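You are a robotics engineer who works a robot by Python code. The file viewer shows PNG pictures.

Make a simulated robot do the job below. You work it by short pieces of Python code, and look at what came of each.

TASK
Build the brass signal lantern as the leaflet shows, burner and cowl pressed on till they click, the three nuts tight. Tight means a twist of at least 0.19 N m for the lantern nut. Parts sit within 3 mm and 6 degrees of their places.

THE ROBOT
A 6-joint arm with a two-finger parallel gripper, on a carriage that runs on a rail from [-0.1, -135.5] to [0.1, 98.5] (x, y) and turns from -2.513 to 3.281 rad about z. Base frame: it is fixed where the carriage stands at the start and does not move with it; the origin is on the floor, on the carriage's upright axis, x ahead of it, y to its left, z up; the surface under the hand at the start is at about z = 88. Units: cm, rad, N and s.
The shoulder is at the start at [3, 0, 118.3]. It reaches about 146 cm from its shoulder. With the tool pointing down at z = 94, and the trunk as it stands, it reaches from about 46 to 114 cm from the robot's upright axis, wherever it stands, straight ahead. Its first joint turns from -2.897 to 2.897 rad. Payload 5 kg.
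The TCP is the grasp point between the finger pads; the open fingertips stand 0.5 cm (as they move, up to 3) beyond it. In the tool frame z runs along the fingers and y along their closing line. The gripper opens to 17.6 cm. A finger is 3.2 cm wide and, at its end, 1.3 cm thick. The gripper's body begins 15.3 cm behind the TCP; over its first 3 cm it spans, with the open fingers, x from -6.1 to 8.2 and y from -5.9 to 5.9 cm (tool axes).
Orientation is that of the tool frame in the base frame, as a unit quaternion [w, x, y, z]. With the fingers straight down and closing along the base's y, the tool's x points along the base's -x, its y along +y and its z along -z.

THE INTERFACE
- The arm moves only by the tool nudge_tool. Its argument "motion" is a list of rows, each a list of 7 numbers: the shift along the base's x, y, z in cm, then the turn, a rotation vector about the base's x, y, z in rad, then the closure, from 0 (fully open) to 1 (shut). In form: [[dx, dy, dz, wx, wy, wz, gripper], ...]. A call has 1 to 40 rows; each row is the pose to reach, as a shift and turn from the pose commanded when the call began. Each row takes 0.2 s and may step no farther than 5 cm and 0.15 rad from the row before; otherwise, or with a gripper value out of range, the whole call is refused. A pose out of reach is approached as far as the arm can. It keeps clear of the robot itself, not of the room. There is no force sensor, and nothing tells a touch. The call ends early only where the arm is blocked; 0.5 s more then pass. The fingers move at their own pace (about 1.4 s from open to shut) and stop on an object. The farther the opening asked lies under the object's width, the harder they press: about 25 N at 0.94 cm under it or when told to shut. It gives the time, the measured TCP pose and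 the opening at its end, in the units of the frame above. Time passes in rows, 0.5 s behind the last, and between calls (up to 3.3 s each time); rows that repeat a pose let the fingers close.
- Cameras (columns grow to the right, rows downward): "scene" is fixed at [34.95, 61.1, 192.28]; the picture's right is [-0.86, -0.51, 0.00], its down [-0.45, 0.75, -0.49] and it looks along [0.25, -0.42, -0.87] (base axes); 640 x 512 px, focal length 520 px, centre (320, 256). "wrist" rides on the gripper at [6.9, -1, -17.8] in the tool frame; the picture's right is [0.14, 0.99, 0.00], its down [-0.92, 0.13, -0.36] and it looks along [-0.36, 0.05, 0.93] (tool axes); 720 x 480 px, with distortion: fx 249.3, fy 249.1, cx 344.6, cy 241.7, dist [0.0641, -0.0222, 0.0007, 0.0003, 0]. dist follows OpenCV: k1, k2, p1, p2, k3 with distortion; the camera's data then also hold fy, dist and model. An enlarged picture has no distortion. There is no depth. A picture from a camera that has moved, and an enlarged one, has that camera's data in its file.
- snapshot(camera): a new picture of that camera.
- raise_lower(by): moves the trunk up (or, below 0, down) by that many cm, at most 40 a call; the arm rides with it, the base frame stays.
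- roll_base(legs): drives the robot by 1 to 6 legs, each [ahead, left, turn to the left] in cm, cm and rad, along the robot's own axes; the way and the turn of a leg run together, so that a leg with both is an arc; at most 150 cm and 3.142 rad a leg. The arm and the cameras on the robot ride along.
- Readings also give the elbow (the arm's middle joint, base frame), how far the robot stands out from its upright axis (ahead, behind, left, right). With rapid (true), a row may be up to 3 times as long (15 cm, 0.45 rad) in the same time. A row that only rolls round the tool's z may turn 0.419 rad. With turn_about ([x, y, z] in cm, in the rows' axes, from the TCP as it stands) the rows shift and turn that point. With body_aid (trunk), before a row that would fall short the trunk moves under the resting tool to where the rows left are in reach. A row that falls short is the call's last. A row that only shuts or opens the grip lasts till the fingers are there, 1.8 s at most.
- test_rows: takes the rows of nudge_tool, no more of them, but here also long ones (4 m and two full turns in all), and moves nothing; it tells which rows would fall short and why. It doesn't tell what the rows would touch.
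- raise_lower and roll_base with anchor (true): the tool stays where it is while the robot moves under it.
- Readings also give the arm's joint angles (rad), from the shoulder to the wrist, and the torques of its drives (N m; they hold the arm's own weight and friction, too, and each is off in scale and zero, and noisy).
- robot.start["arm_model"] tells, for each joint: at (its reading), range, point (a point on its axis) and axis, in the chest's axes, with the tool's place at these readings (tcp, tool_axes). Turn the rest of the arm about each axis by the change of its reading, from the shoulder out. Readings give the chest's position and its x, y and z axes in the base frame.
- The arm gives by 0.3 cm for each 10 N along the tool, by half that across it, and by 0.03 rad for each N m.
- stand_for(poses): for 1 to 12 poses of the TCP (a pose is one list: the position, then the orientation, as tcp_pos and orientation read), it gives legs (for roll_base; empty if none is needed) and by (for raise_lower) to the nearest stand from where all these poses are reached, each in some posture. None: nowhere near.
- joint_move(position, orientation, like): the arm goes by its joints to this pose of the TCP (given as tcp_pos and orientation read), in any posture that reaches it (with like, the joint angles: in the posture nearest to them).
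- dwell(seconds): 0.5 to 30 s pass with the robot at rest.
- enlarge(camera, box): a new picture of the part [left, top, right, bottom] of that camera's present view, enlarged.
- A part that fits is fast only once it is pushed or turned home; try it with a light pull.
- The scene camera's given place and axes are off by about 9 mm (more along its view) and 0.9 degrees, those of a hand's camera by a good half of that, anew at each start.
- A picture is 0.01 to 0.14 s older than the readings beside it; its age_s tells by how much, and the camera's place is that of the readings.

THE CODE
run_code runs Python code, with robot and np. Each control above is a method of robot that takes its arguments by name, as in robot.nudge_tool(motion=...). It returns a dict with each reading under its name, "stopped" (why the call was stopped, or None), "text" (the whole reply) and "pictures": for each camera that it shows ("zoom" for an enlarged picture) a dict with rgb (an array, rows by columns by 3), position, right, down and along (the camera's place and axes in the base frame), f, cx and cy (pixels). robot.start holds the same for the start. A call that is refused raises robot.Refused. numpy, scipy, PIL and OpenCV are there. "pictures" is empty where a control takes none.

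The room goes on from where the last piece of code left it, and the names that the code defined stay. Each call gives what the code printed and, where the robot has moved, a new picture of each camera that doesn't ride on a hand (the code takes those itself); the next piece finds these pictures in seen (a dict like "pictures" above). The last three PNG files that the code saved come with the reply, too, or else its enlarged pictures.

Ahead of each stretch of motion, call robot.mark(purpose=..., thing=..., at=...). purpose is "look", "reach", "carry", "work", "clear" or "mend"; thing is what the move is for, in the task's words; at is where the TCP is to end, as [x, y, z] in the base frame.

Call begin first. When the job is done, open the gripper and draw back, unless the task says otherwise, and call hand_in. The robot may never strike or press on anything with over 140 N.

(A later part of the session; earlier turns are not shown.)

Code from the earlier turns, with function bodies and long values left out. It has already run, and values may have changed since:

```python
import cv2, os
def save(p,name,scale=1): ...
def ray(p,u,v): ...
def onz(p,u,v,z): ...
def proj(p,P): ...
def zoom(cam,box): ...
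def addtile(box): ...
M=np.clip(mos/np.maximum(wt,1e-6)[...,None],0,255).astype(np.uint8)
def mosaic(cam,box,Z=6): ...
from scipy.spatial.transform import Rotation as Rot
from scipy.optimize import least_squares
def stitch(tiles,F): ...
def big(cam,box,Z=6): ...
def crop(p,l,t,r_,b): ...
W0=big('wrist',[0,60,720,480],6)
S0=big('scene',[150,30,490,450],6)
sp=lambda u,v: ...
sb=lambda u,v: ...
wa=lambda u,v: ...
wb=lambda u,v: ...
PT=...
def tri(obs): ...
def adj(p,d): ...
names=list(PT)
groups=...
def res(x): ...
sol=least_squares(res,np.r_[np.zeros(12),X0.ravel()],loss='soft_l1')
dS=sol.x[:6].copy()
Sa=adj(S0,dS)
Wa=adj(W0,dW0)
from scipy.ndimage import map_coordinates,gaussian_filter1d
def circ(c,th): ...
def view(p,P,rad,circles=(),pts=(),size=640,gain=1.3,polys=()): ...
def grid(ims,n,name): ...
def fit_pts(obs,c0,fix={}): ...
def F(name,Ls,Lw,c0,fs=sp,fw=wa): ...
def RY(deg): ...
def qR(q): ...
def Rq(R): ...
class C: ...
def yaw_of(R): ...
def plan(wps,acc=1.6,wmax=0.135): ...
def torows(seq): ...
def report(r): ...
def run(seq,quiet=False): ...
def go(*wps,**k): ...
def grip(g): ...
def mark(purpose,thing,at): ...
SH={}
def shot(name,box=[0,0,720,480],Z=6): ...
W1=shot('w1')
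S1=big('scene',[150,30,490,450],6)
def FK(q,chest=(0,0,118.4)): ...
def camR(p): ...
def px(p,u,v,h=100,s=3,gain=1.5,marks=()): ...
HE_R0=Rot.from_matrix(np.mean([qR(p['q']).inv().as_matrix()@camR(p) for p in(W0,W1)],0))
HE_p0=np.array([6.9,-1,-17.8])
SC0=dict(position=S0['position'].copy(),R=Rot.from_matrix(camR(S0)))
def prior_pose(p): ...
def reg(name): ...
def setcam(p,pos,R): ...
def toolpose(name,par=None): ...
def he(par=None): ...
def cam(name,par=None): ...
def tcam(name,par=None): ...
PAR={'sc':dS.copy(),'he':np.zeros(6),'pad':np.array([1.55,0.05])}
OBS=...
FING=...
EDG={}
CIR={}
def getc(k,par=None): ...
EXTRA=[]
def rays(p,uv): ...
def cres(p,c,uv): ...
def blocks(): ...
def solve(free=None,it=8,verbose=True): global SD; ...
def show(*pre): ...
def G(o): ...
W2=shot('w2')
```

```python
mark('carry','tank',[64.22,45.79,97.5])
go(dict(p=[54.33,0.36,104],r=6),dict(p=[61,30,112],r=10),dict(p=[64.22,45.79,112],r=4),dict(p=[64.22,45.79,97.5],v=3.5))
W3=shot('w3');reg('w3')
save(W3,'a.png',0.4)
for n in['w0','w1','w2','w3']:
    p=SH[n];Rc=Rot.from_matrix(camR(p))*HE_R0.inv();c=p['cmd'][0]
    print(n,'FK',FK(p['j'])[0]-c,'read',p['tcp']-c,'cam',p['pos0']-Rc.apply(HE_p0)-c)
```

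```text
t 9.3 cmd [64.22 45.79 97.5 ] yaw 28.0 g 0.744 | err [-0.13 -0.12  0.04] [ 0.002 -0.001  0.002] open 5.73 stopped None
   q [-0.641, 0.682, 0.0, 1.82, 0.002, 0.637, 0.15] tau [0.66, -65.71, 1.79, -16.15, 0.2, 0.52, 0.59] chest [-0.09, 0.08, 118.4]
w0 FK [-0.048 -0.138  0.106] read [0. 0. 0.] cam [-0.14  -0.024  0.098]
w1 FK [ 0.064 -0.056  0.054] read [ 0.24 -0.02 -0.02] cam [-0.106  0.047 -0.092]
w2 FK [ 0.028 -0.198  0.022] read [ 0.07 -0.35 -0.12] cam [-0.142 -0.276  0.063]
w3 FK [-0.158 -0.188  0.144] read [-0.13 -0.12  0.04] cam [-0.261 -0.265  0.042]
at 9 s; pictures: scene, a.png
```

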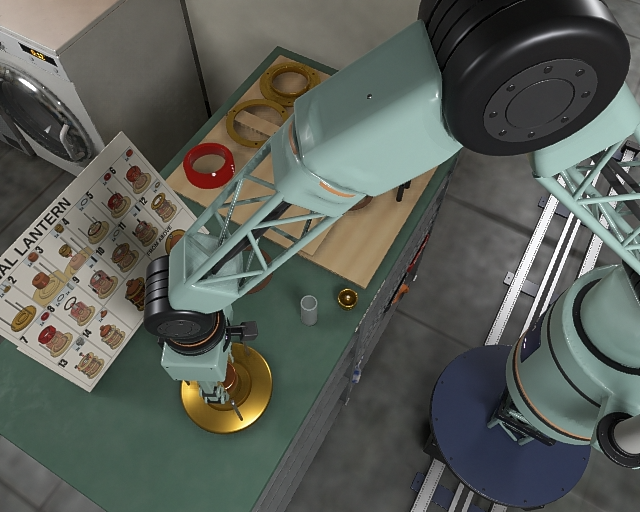

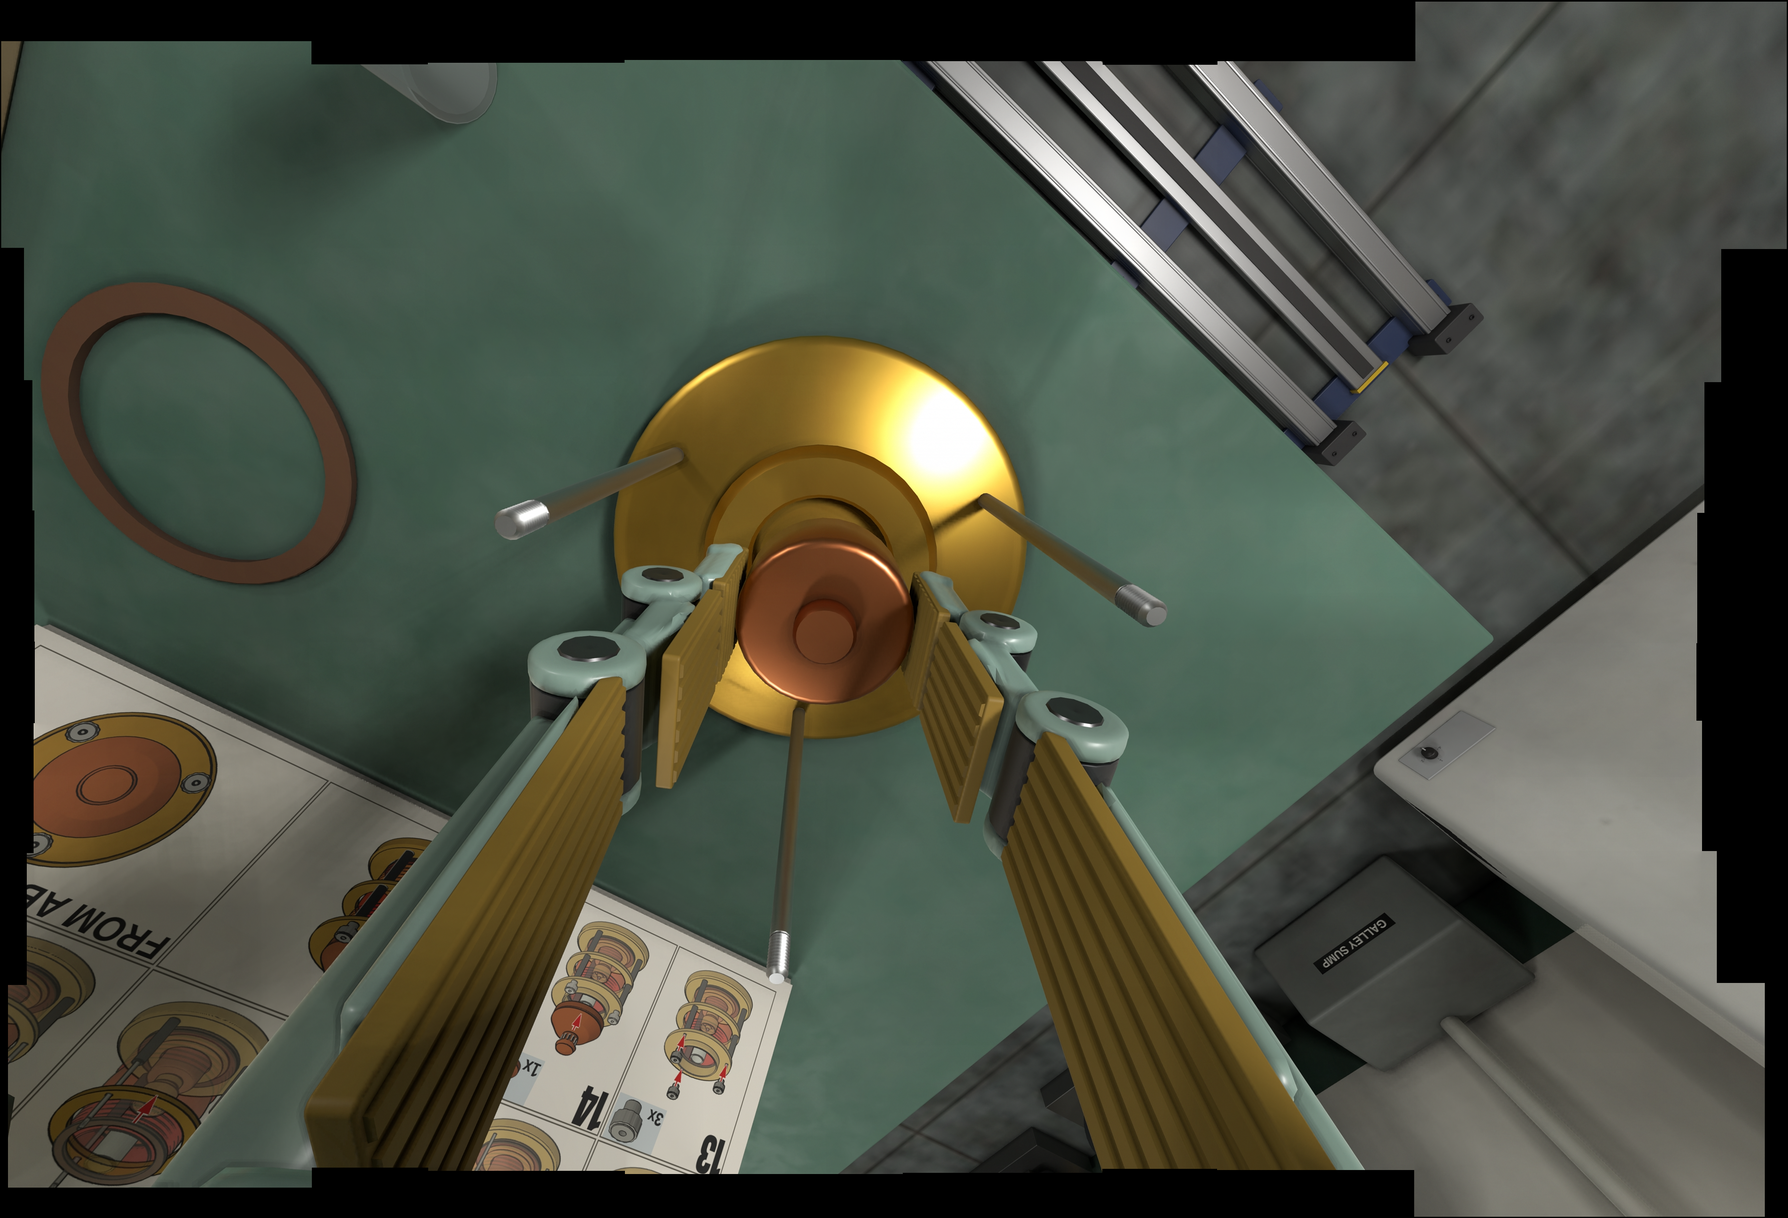

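```python
PAR['P:r3t']=np.array([57.9,49.7,103.26]);groups[4].append('r3t');OBS.append(('S0','r3t',sb(490,788),1.5))
for s,D in dict(w3=dict(r1t=(509,526),r3t=(1155,613),r2t=(777,978),r1b=(678,455),r3b=(984,499)),w2=dict(s5=(393,370),s4=(198,240),bC=(1128,690),wick=(1220,826),r2b=(1502,1145))).items():
    for k,uv in D.items():OBS.append((s,k,((uv[0]+.5)*2.5,(uv[1]+.5)*2.5),4))
solve(it=20);show('sc','he','pad','T:','tip','P:bC','P:tA','P:tank','P:r','P:k1')
def edges(p,c,k=6,n=72,arc=None,thr=4,sig=1.2,pol=0,chan=None):
    th=np.linspace(0,2*np.pi,n,endpoint=False) if arc is None else np.radians(np.concatenate([np.linspace(a,b,max(3,int(n*(b-a)/360))) for a,b in arc]))
    a=proj(p,circ(c,th));t=proj(p,circ(c,th+1e-3))-a;t/=np.linalg.norm(t,axis=1)[:,None]
    nr=np.stack([t[:,1],-t[:,0]],1);o=proj(p,circ(np.array(c)+[0,0,0,0.01],th))-a;nr*=np.sign((nr*o).sum(1))[:,None]
    s=np.arange(-k-4,k+4.01,0.5);tt=np.arange(-2,2.1,1)
    Q=a[:,None,None]+nr[:,None,None]*s[None,:,None,None]+t[:,None,None]*tt[None,None,:,None]-0.5
    H,W=p['rgb'].shape[:2];ok=(Q[...,0].min((1,2))>1)&(Q[...,0].max((1,2))<W-2)&(Q[...,1].min((1,2))>1)&(Q[...,1].max((1,2))<H-2)
    I=cv2.remap(p['rgb'],Q[...,0].reshape(len(th),-1).astype(np.float32),Q[...,1].reshape(len(th),-1).astype(np.float32),cv2.INTER_LINEAR).reshape(len(th),len(s),len(tt),3).astype(float).mean(2)
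    ok&=I.sum(2).min(1)>0
    Dv=gaussian_filter1d(I,sig*2,axis=1,order=1)*2
    g=np.linalg.norm(Dv,axis=2) if pol==0 else np.maximum(pol*(Dv@np.array(chan if chan is not None else [.58,.58,.58])),0)
    out=[]
    for i in range(len(th)):
        if not ok[i]:continue
        gi=g[i];pk=[j for j in range(8,len(s)-8) if gi[j]>=gi[j-1] and gi[j]>gi[j+1] and gi[j]>thr*0.25]
        if not pk:continue
        j=max(pk,key=lambda j:gi[j]**0.7*np.exp(-0.5*(s[j]/(0.8*k))**2))
        d=0.5*(gi[j-1]-gi[j+1])/(gi[j-1]-2*gi[j]+gi[j+1]);out.append(a[i]+nr[i]*(s[j]+0.5*d))
    return np.array(out).reshape(-1,2)
def addc(k,key,c):
    if 'C:'+key not in PAR:PAR['C:'+key]=np.array(c[:2],float)
    PAR['Z:'+k]=np.array(c[2:4],float);CIR[k]=('C:'+key,'Z:'+k)
def sync():
    global Sa,Wa
    Sa=cam('S0');Wa=cam('w0')
sync()
F('gasketA out',[(984,895),(1286,900),(1135,774)],[(1112,830),(1473,830),(1290,657),(1290,1006)],[65,-13,91,6])
F('socket top',[(359,690),(550,680),(462,591),(445,781)],[(1031,775),(1225,715),(1160,659),(1090,826)],[64,45,91.5,3.1],sb,wb)
F('base boss top',[(316,690),(597,680),(470,545),(445,829)],[(988,770),(1170,615),(1268,680),(1075,866)],[64,45,91.5,4.7],sb,wb)
z=PAR['P:tA'][2]+0.35
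cB=fit_pts([(Sa,[sp(*a) for a in [(352,1380),(680,1378),(525,1234),(505,1524)]])],[72,21,z,6],{2:z})[0];print(cB)
grid([view(cam(s),cB[:3],7.5,[cB,cB-[0,0,0,1.05]]) for s in['S0','w0','w1','w2','w3']],3,'a.png')
```

```text
cost 60.6 n 136
sc [-0.056  0.276 -1.187 -0.013  0.003 -0.015] [0.194 0.169 0.222 0.002 0.002 0.001]
he [-0.038  0.056  0.79  -0.002  0.008 -0.005] [0.047 0.035 0.12  0.001 0.002 0.001]
pad [1.587 0.06 ] [0.015 0.035]
T:w0 [ 0.055 -0.024 -0.035 -0.    -0.     0.   ] [0.044 0.045 0.046 0.001 0.001 0.001]
T:w1 [-0.06  -0.043  0.034 -0.     0.    -0.   ] [0.039 0.041 0.045 0.001 0.001 0.001]
P:bC [50.513 12.414 88.718] [0.061 0.058 0.152]
P:tA [109.668 -45.416  88.021] [0.228 0.199 0.237]
P:tank [54.33   0.269 92.948] [0.06  0.051 0.167]
P:r1t [ 63.899  38.081 103.317] [0.063 0.06  0.135]
P:r2t [ 70.686  48.947 103.321] [0.078 0.078 0.136]
P:r1b [63.913 38.083 89.443] [0.066 0.064 0.15 ]
P:r2b [70.674 48.952 89.444] [0.081 0.082 0.151]
P:r3b [57.87  49.371 89.444] [0.073 0.082 0.151]
P:k1 [67.541 -0.725 89.656] [0.072 0.058 0.147]
tip:w0 [0.382] [0.096]
tip:w1 [2.576] [0.118]
T:w2 [ 0.002  0.047 -0.006  0.     0.     0.   ] [0.041 0.042 0.046 0.001 0.001 0.001]
T:w3 [ 0.003  0.019  0.015  0.     0.    -0.   ] [0.052 0.056 0.051 0.001 0.001 0.001]
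P:r3t [ 57.858  49.338 103.314] [0.068 0.08  0.136]
gasketA out [65.9  -8.51 90.17  6.07] 0.02
socket top [64.17 45.42 90.41  3.09] 0.03
base boss top [64.14 45.37 90.45  4.58] 0.09
[75.77 21.53 88.37  6.11]
at 9 s; pictures: a.png
```

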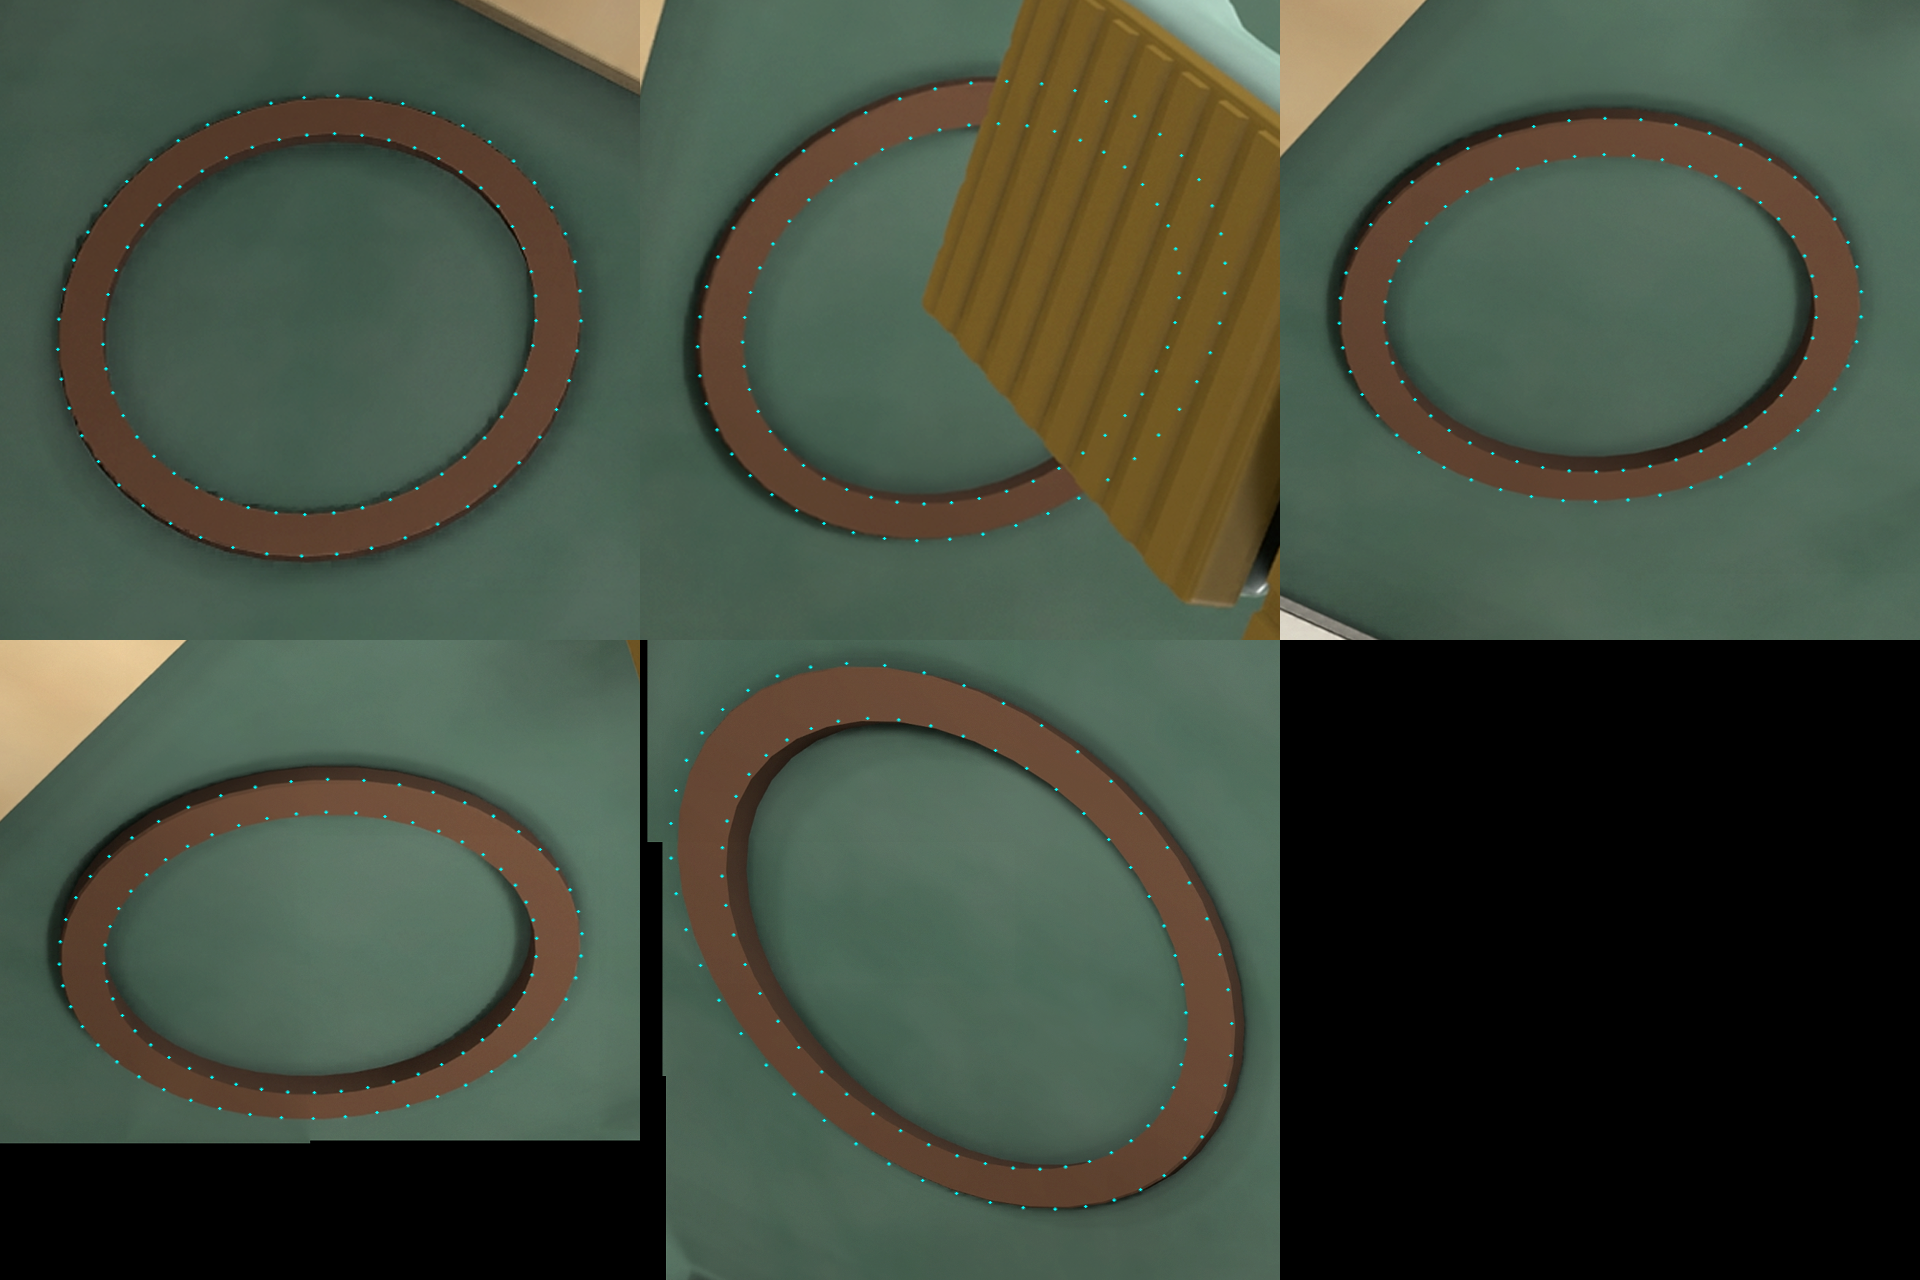

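```python
def ortho(p,O,e1,e2,n,res):
    g=(np.arange(n)-(n-1)/2)*res
    X=O+g[None,:,None]*e1+g[:,None,None]*e2
    uv=proj(p,X.reshape(-1,3)).reshape(n,n,2)-0.5
    return cv2.remap(p['rgb'],uv[...,0].astype(np.float32),uv[...,1].astype(np.float32),cv2.INTER_LINEAR)
# leaflet plane from three picks
Ls=lambda u,v:(u-(1920-1021.58),v+600-(1536-1356.1))
SL=big('scene',[0,120,230,400],6);SH['SL']=SL
Lm=lambda u,v:(u-1920+SL['cx'],v+600-1536+SL['cy'])
w3=lambda u,v:((u+.5)*2.5,(v+.5)*2.5)
SLm=dict(S0,rgb=M,cx=1920.5,cy=1536.5,f=520.4*6);SH['SM']=SLm
Q=[tri([(cam('SM'),(a[0],a[1]+600)),(cam('w3'),w3(*b))]) for a,b in[((1070,870),(107,785)),((1233,800),(39,646)),((1027,1074),(329,782)),((541,1719),(775,989)),((457,1601),(672,1092))]]
for q in Q:print(q)
LP=np.array([q[0] for q in Q]);Lc=LP.mean(0);_,sv,Vt=np.linalg.svd(LP-Lc);print(sv,Vt[2])
ims=[ortho(cam(s),Lc+np.array([6,0,3])-Vt[2]*(np.array([6,0,3])@Vt[2]),Vt[0],Vt[1],640,0.08) for s in['SM','w0','w1','w3']]
grid(ims,2,'a.png')
```

```text
(array([90.522, 25.48 , 92.245]), [np.float64(0.02083275496620768), np.float64(0.02083275496620494)])
(array([88.905, 18.664, 88.969]), [np.float64(0.013106937333813523), np.float64(0.013106937333814952)])
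(array([88.378, 32.094, 88.981]), [np.float64(0.04175432832969696), np.float64(0.04175432832969221)])
(array([87.419, 58.958, 88.814]), [np.float64(0.050996854042705), np.float64(0.050996854042748875)])
(array([90.996, 56.569, 93.211]), [np.float64(1.1759684240069284), np.float64(1.1759684240069364)])
[36.74   5.078  0.392] [ 0.813  0.02  -0.581]
at 9 s; pictures: a.png
```

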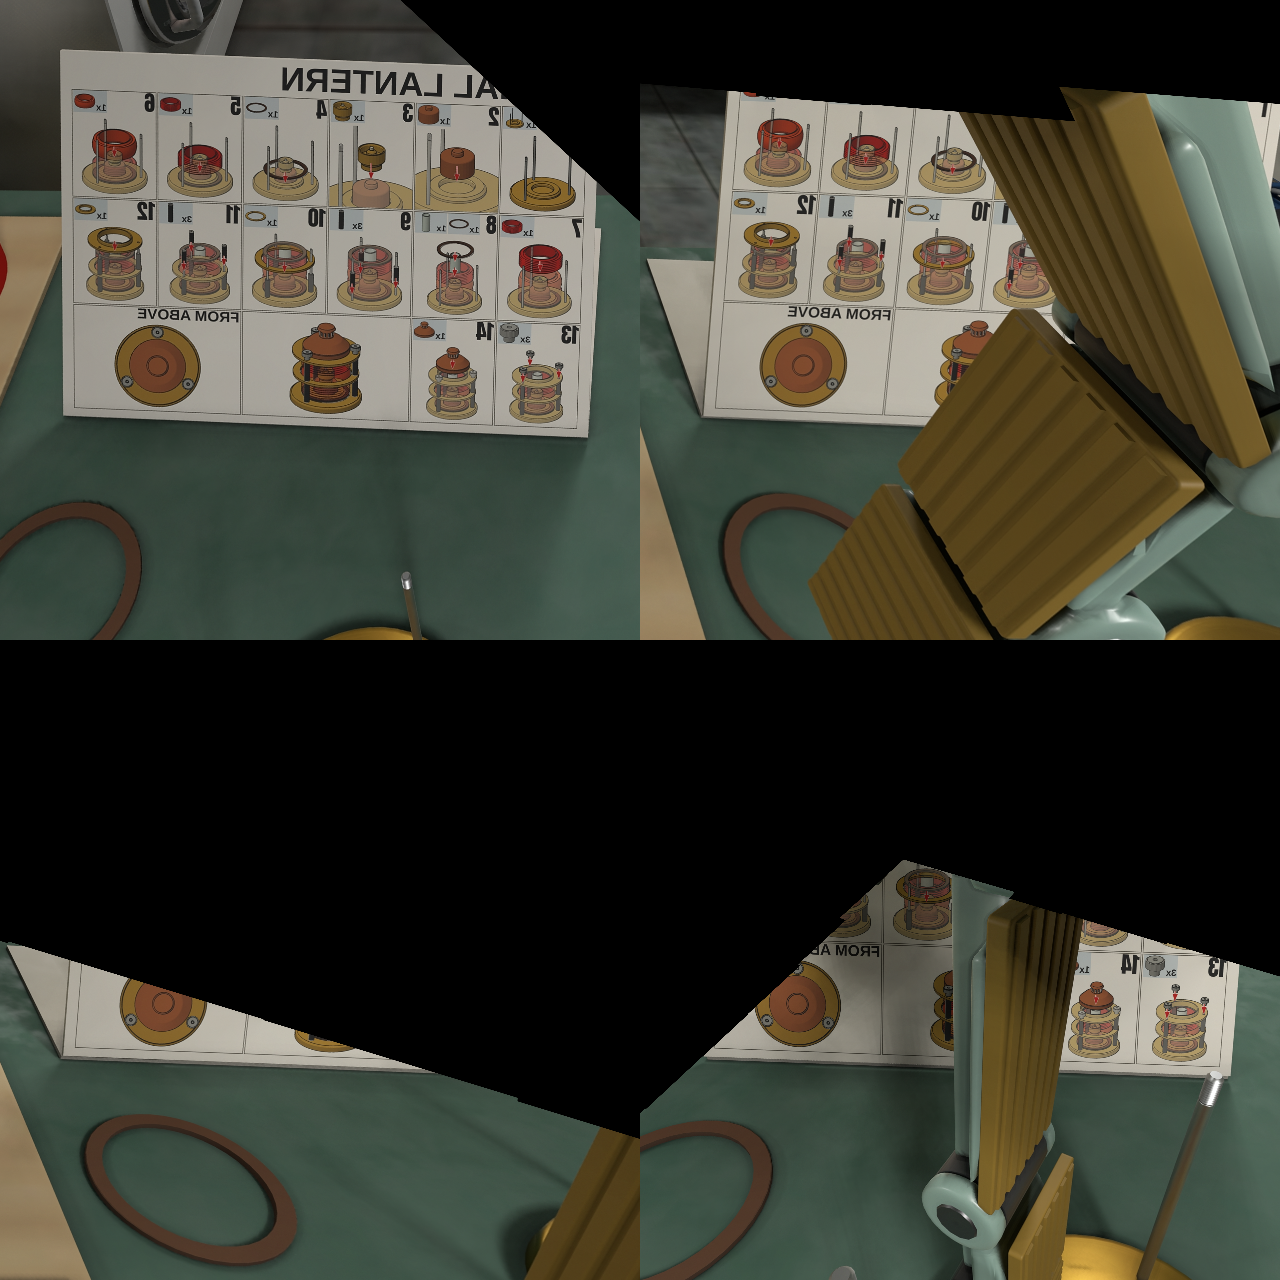

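```python
Lc=LP[:4].mean(0);_,sv,Vt=np.linalg.svd(LP[:4]-Lc);Le1,Le2,Ln=Vt
if Le2[2]<0:Le2=-Le2
def gray(a):return cv2.cvtColor(a,cv2.COLOR_RGB2GRAY).astype(np.float32)
def match(pa,pb,X,e1,e2,res=0.035,n=49,sr=14,minc=0.88):
    A=gray(ortho(pa,X,e1,e2,n,res));Bm=gray(ortho(pb,X,e1,e2,n+2*sr,res))
    if A.min()==0 or Bm.min()==0:return None
    A=cv2.GaussianBlur(A,(0,0),1);Bm=cv2.GaussianBlur(Bm,(0,0),1)
    c=cv2.matchTemplate(Bm,A,cv2.TM_CCOEFF_NORMED);j,i=np.unravel_index(c.argmax(),c.shape)
    if c[j,i]<minc or not(0<i<2*sr and 0<j<2*sr):return None
    di=0.5*(c[j,i-1]-c[j,i+1])/(c[j,i-1]-2*c[j,i]+c[j,i+1]);dj=0.5*(c[j-1,i]-c[j+1,i])/(c[j-1,i]-2*c[j,i]+c[j+1,i])
    return proj(pb,X+res*((i+di-sr)*e1+(j+dj-sr)*e2))[0]
O=Lc+Le2*9;im=gray(ortho(cam('SL'),O,Le1,Le2,800,0.06))
cs=cv2.goodFeaturesToTrack(im,150,0.05,35,blockSize=15)[:,0]
LF=[]
for i,(u,v) in enumerate(cs):
    X=O+(u-399.5)*0.06*Le1+(v-399.5)*0.06*Le2
    if X[2]<88.8 or X[1]<18 or X[1]>60 or X[2]>103:continue
    ob=[(s,match(cam('SL'),cam(s),X,Le1,Le2)) for s in['w0','w1','w3']];ob=[o for o in ob if o[1] is not None]
    if ob:
        k='L%d'%i;PAR['P:'+k]=X.copy();LF.append(k);OBS.append(('SL',k,proj(cam('SL'),X)[0],0.7))
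        for s,uv in ob:OBS.append((s,k,uv,0.7))
print(len(LF),{s:sum(1 for o in OBS if o[0]==s and o[1][0]=='L') for s in['w0','w1','w3']})
PAR['leaf']=np.array([0.,0,0])
for k in LF:EXTRA.append((['leaf','P:'+k],lambda P,c,k=k:((P['P:'+k]-Lc)@Ln-P['leaf']@[1,(P['P:'+k]-Lc)@Le1,(P['P:'+k]-Lc)@Le2])/0.02,1))
solve();show('sc','he','T:','P:r')
def faraway(p,c,half=80,near=False):
    a=np.degrees(np.arctan2(c[1]-p['position'][1],c[0]-p['position'][0]))+(180 if near else 0);return [(a-half,a+half)]
addc('gBo','gB',[75.77,21.53,88.38,6.08]);addc('gBi','gB',[75.77,21.53,88.38,5.04])
addc('gAo','gA',[65.9,-8.51,90.1,6.08]);addc('gAi','gA',[65.9,-8.51,90.1,5.04])
for it,k_ in enumerate([9,4]):
    for g_,ss in(('gB',['S0','w1','w2','w3']),('gA',['S0','w0','w2'])):
        for s in ss:
            p=cam(s)
            EDG[s,g_+'o']=(edges(p,getc(g_+'o'),k_,48,faraway(p,getc(g_+'o'))),2.0)
            EDG[s,g_+'i']=(edges(p,getc(g_+'i'),k_,48,faraway(p,getc(g_+'i'),near=True)),2.0)
    for i in range(6):
        if it==0:addc('sh%d'%i,'s%d'%i,[*PAR['P:s%d'%i],0.43])
        for s in['S0','w0']+(['w1'] if i>=2 else [])+(['w2'] if i>=4 else []):
            EDG[s,'sh%d'%i]=(edges(cam(s),getc('sh%d'%i),k_*0.7,16,pol=1),2.0)
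    solve()
show('sc','he','T:','P:r','C:','Z:','P:bC','P:tA','tip')
grid([view(cam('w3'),[64.15,45.4,90.4],6,[[64.15,45.42,90.42,3.09],[64.15,45.42,90.42,4.58],[64.15,45.42,89.44,4.9]],size=800)]+[view(cam('S0'),[64.15,45.4,90.4],6,[[64.15,45.42,90.42,3.09],[64.15,45.42,90.42,4.58],[64.15,45.42,89.44,4.9]],size=800)],2,'a.png')
grid([view(cam(s),PAR['P:r%dt'%i],1.2,[[*PAR['P:r%dt'%i],0.22]],size=400,pts=[PAR['P:r%dt'%i]]) for s in['w3','S0','w0'] for i in(1,2,3)],3,'b.png')
```

```text
28 {'w0': 17, 'w1': 0, 'w3': 12}
cost 62.8 n 223
sc [ 0.025  0.326 -1.233 -0.014  0.004 -0.015] [0.172 0.139 0.181 0.001 0.002 0.001]
he [-0.049  0.056  0.788 -0.002  0.009 -0.005] [0.046 0.031 0.12  0.001 0.002 0.001]
T:w0 [ 0.061 -0.034 -0.032  0.    -0.001  0.001] [0.044 0.044 0.046 0.001 0.001 0.001]
T:w1 [-0.059 -0.038  0.032 -0.     0.    -0.   ] [0.039 0.041 0.044 0.001 0.001 0.001]
P:r1t [ 63.897  38.087 103.324] [0.062 0.06  0.133]
P:r2t [ 70.68   48.952 103.328] [0.075 0.077 0.134]
P:r1b [63.907 38.088 89.456] [0.065 0.064 0.144]
P:r2b [70.665 48.956 89.458] [0.078 0.079 0.145]
P:r3b [57.863 49.374 89.459] [0.072 0.08  0.144]
T:w2 [-0.001  0.052 -0.007  0.     0.     0.   ] [0.041 0.042 0.046 0.001 0.001 0.001]
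T:w3 [-0.001  0.018  0.017 -0.     0.    -0.   ] [0.051 0.056 0.05  0.001 0.001 0.001]
P:r3t [ 57.86   49.344 103.319] [0.068 0.077 0.134]
cost 249.9 n 259
cost 154.5 n 259
sc [ 0.068  0.28  -1.183 -0.013  0.004 -0.014] [0.15  0.129 0.173 0.001 0.001 0.001]
he [-0.048  0.041  0.793 -0.003  0.008 -0.005] [0.042 0.025 0.12  0.001 0.001 0.001]
T:w0 [ 0.049 -0.043 -0.022  0.    -0.001  0.   ] [0.041 0.041 0.043 0.001 0.001 0.001]
T:w1 [-0.062 -0.038  0.015  0.     0.    -0.   ] [0.034 0.036 0.036 0.001 0.001 0.001]
P:bC [50.51  12.416 88.731] [0.058 0.055 0.149]
P:tA [109.659 -45.387  88.006] [0.209 0.187 0.225]
P:r1t [ 63.901  38.083 103.357] [0.061 0.059 0.131]
P:r2t [ 70.682  48.953 103.361] [0.074 0.076 0.132]
P:r1b [63.911 38.087 89.493] [0.064 0.063 0.142]
P:r2b [70.667 48.96  89.495] [0.076 0.078 0.142]
P:r3b [57.865 49.375 89.496] [0.071 0.078 0.142]
tip:w0 [0.382] [0.096]
tip:w1 [2.575] [0.118]
T:w2 [ 0.009  0.068 -0.032 -0.     0.001  0.   ] [0.035 0.036 0.037 0.001 0.001 0.001]
T:w3 [ 0.003  0.011  0.049 -0.001  0.    -0.   ] [0.05  0.055 0.045 0.001 0.001 0.001]
P:r3t [ 57.867  49.333 103.352] [0.067 0.076 0.133]
C:gB [75.781 21.557] [0.061 0.049]
Z:gBo [88.344  6.059] [0.138 0.018]
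Z:gBi [88.369  5.038] [0.136 0.013]
C:gA [65.947 -8.545] [0.059 0.044]
Z:gAo [90.07  6.07] [0.139 0.021]
Z:gAi [90.064  5.021] [0.138 0.014]
C:s0 [ 54.398 -34.88 ] [0.072 0.147]
Z:sh0 [94.895  0.385] [0.211 0.015]
C:s1 [ 54.412 -30.319] [0.068 0.12 ]
Z:sh1 [94.98   0.394] [0.193 0.018]
C:s2 [ 54.421 -26.031] [0.062 0.074]
Z:sh2 [94.659  0.378] [0.148 0.006]
C:s3 [ 54.425 -21.566] [0.06  0.066]
Z:sh3 [94.575  0.375] [0.148 0.008]
C:s4 [ 54.421 -17.055] [0.056 0.054]
Z:sh4 [94.563  0.389] [0.139 0.004]
C:s5 [ 54.429 -12.547] [0.054 0.049]
Z:sh5 [94.566  0.384] [0.141 0.005]
at 9 s; pictures: a.png, b.png
```

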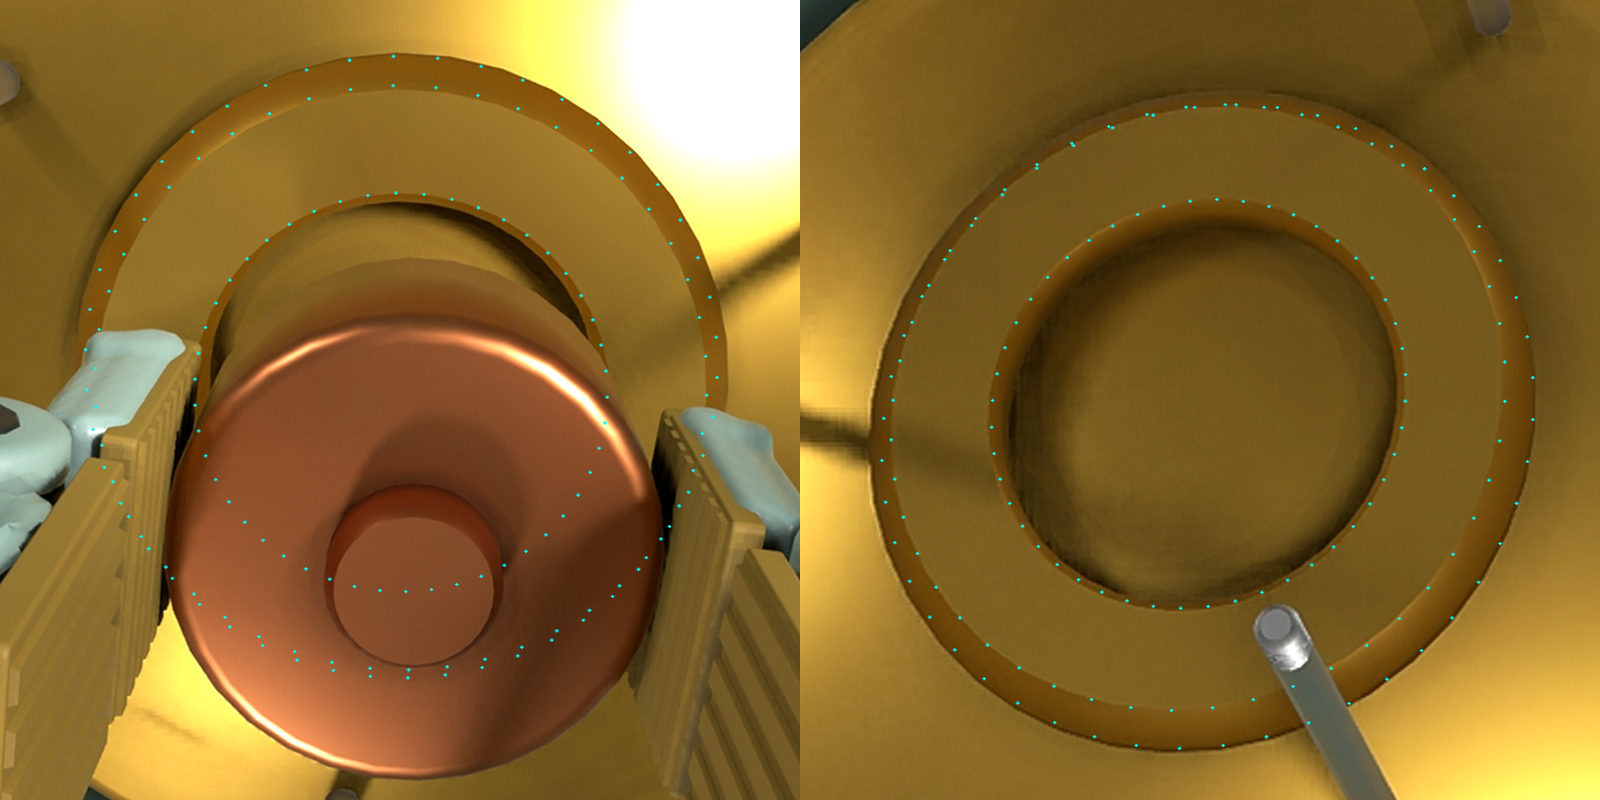

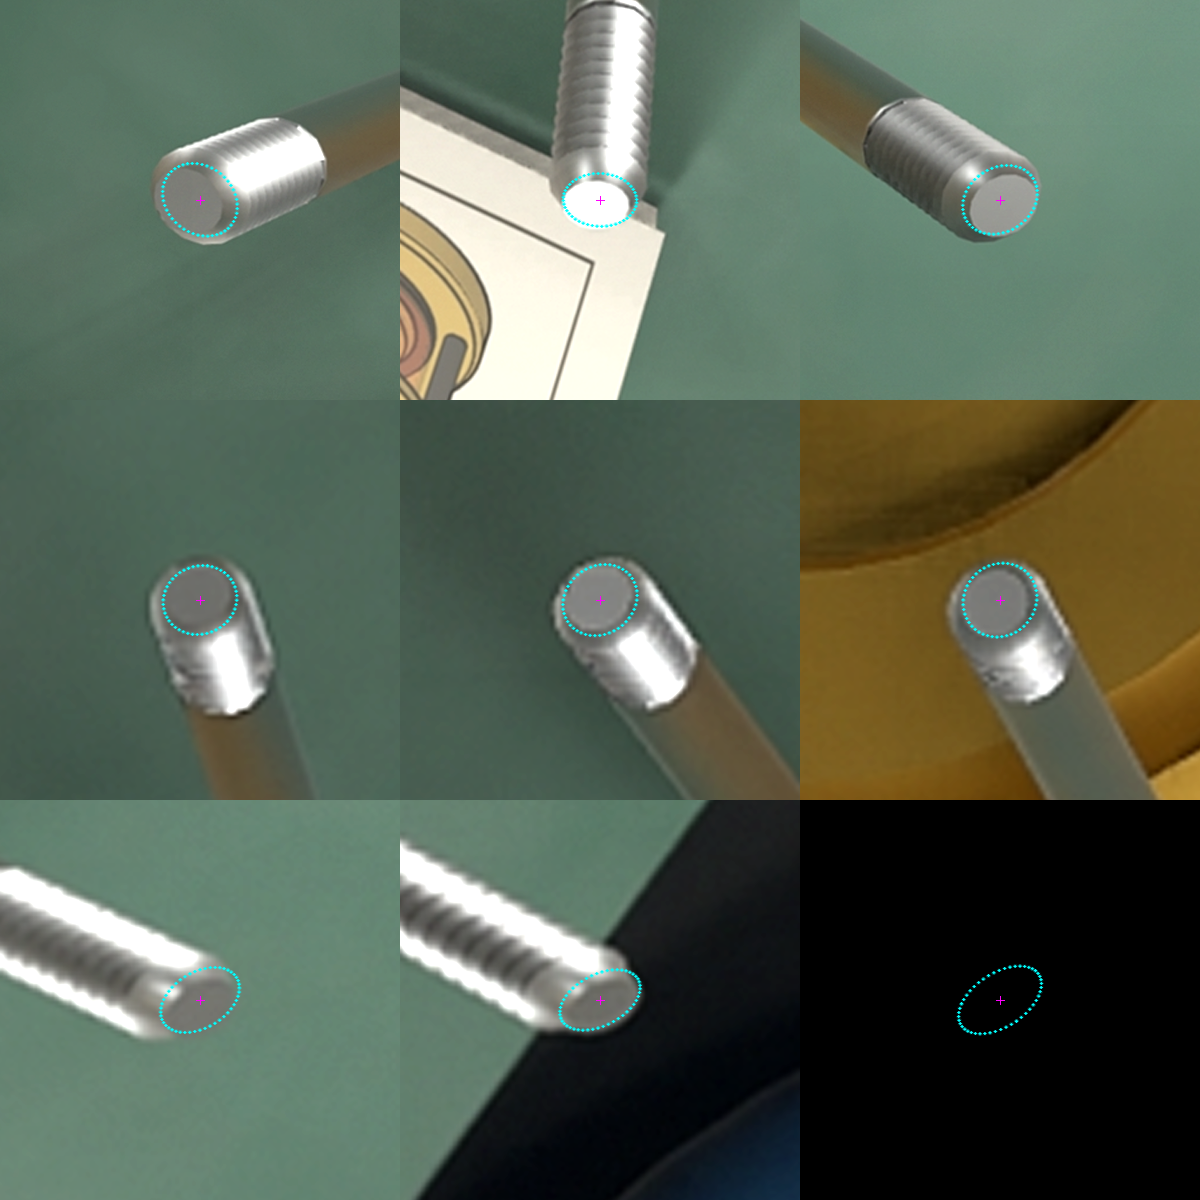

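```python
def unview(p,P,rad,size,u,v):
    uv=proj(p,P)[0];d=(np.array(P)-p['position'])@p['along'];s=size/(2*rad*p['f']/d)
    return uv+(np.array([u%size,v%size])-(size/2-0.5))/s
new=[]
for s,L in dict(w3=[(193,199),(598,203),(1000,204)],S0=[(200,598),(599,598),(997,599)],w0=[(200,1001),(602,1003)]).items():
    for i,(u,v) in enumerate(L):
        k='r%dt'%(i+1);new.append((s,k,unview(cam(s),PAR['P:'+k],1.2,400,u,v),0.7))
OBS[:]=[o for o in OBS if o[1] not in('r1t','r2t','r3t')]+new
addc('sock','base',[64.15,45.42,90.42,3.09]);addc('bosst','base',[64.15,45.42,90.42,4.58])
for k_ in(5,3):
    for s,arc in(('S0',None),('w0',None),('w3',[(150,265)])):
        EDG[s,'sock']=(edges(cam(s),getc('sock'),k_,48,arc),2.0)
        EDG[s,'bosst']=(edges(cam(s),getc('bosst'),k_,48,arc),2.5)
    solve()
EXTRA.append((['C:base','P:r1t','P:r2t','P:r3t'],lambda P,c:((P['P:r1t']+P['P:r2t']+P['P:r3t'])[:2]/3-P['C:base'])/0.015,0))
solve()
show('he','T:','P:r','C:base','Z:sock','Z:boss','P:tank')
for i in(1,2,3):
    d=PAR['P:r%dt'%i][:2]-PAR['C:base'];print(np.hypot(*d),np.degrees(np.arctan2(d[1],d[0])))
def fitc(p,c,fix=(2,),ks=(12,6,3),n=72,arc=None,**kw):
    c=np.array(c,float);fr=[i for i in range(4) if i not in fix]
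    for k in ks:
        uv=edges(p,c,k,n,arc,**kw)
        def r(x):
            cc=c.copy();cc[fr]=x;return cres(p,cc,uv)
        s=least_squares(r,c[fr],loss='cauchy',f_scale=max(0.7,k/5));c[fr]=s.x
    fitc.q=(len(uv),int((np.abs(s.fun)<1.5).sum()),float(np.median(np.abs(s.fun)).round(2)))
    return c
def t2w(name,X): t,R=toolpose(name);return t+R.apply(X)
def w2t(name,X): t,R=toolpose(name);return R.inv().apply(np.array(X)-t)
Xt=w2t('w2',PAR['P:tank']);print('tank neck in tool, predicted',Xt)
for s in('w2','w3'):
    cn=fitc(tcam(s),[*Xt,0.92]);print(s,cn,fitc.q)
bot=t2w('w3',[cn[0],cn[1],w2t('w2',[*PAR['P:tank'][:2],88.73])[2]]);print('tank bottom',bot,'tool',toolpose('w3')[0],(toolpose('w3')[1]*C.R.inv()).as_rotvec())
grid([view(tcam('w3'),cn[:3],4,[cn,[cn[0],cn[1],cn[2]+4.22,2.87],[cn[0],cn[1],cn[2]+1.0,2.87]],size=800)],1,'a.png')
```

```text
cost 205.8 n 265
cost 191.4 n 265
cost 192.5 n 265
he [-0.043  0.04   0.797 -0.003  0.008 -0.006] [0.04  0.024 0.12  0.001 0.001 0.001]
T:w0 [ 0.044 -0.045 -0.025  0.    -0.001  0.   ] [0.039 0.04  0.041 0.001 0.001 0.001]
T:w1 [-0.06  -0.038  0.013  0.     0.     0.   ] [0.034 0.036 0.035 0.001 0.001 0.001]
P:tank [54.335  0.275 92.966] [0.057 0.05  0.162]
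P:r1t [ 63.901  38.061 103.391] [0.057 0.056 0.128]
P:r2t [ 70.677  48.941 103.397] [0.068 0.07  0.129]
P:r1b [63.91  38.077 89.513] [0.062 0.062 0.14 ]
P:r2b [70.661 48.951 89.515] [0.073 0.075 0.14 ]
P:r3b [57.864 49.367 89.516] [0.069 0.077 0.14 ]
T:w2 [ 0.012  0.069 -0.032 -0.     0.001  0.   ] [0.034 0.036 0.037 0.001 0.001 0.001]
T:w3 [ 0.003  0.013  0.052 -0.001 -0.    -0.   ] [0.05  0.055 0.041 0.001 0.001 0.001]
P:r3t [ 57.884  49.327 103.395] [0.062 0.069 0.13 ]
C:base [64.151 45.43 ] [0.062 0.065]
Z:sock [90.485  3.086] [0.136 0.008]
Z:bosst [90.482  4.55 ] [0.136 0.01 ]
7.373516744252493 -91.94935414722134
7.409523986868891 28.280290173037926
7.379983092792602 148.12916316457884
tank neck in tool, predicted [-0.063  0.103  0.091]
w2 [-0.128  0.002  0.091  0.882] (72, 70, 0.13)
w3 [-0.131  0.001  0.091  0.883] (72, 68, 0.09)
tank bottom [64.158 45.683 93.3  ] tool [64.04  45.612 97.627] [ 0.002 -0.001  0.001]
at 9 s; pictures: a.png
```

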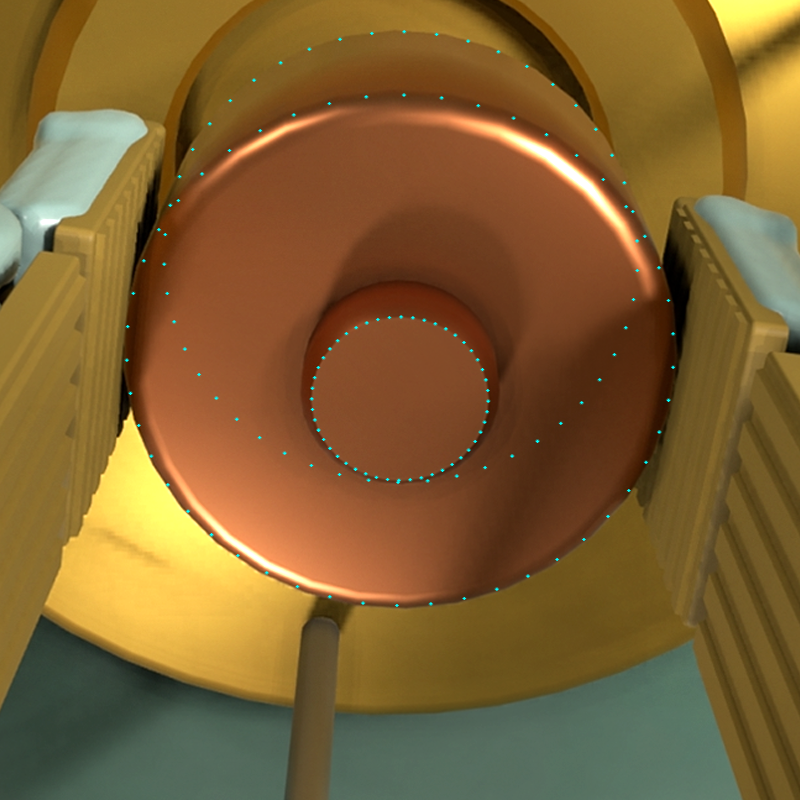

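```python
tg=C.p+[-0.007,-0.253,-3.83]
mark('carry','tank',tg)
go(dict(p=[tg[0],tg[1],C.p[2]-1.8],v=1.5,r=1),dict(p=tg,v=0.7))
def locate(name,feats,ks=(14,6,3)):
    """pose of a shot from known circles: feats=[(circle,arc)]"""
    for k in ks:
        for ck,arc in feats:
            e=edges(cam(name),getc(ck),k,60,arc)
            if len(e):EDG[name,ck]=(e,2.0)
        solve(lambda q:q=='T:'+name,verbose=False)
    t,R=toolpose(name);c=SH[name]['cmd']
    print(name,'tool',t.round(2),'-cmd',(t-c[0]).round(2),(R*c[1].inv()).as_rotvec().round(4),'sd',SD['T:'+name][:3].round(3),[np.median(np.abs(cres(cam(name),getc(ck),EDG[name,ck][0]))).round(1) for ck,_ in feats if (name,ck) in EDG])
shot('w4');reg('w4')
addc('rt1','rt1',[*PAR['P:r1t'],0.185]);addc('rt2','rt2',[*PAR['P:r2t'],0.185]);addc('rt3','rt3',[*PAR['P:r3t'],0.185])
p=cam('w4')
cn4=fitc(tcam('w4'),cn);print(cn4,fitc.q,t2w('w4',cn4[:3]))
grid([view(p,[64.15,45.4,90.4],6,[getc('sock'),getc('bosst')],size=800),np.vstack([np.hstack([view(p,PAR['P:r%dt'%i],1.0,[getc('rt%d'%i)],size=400) for i in j]) for j in[(1,3),(2,2)]])],2,'a.png')
```

```text
t 10.6 cmd [64.21 45.54 93.67] yaw 28.0 g 0.744 | err [-0.21 -0.01  0.03] [ 0.    -0.002  0.002] open 5.73 stopped None
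   q [-0.639, 0.726, 0.0, 1.834, 0.0, 0.579, 0.148] tau [0.96, -61.53, 0.87, -14.27, 0.33, 0.5, 0.43] chest [-0.12, 0.07, 118.41]
[-0.128  0.002  0.091  0.883] (72, 69, 0.1) [64.178 45.57  93.699]
at 11 s; pictures: scene, a.png
```

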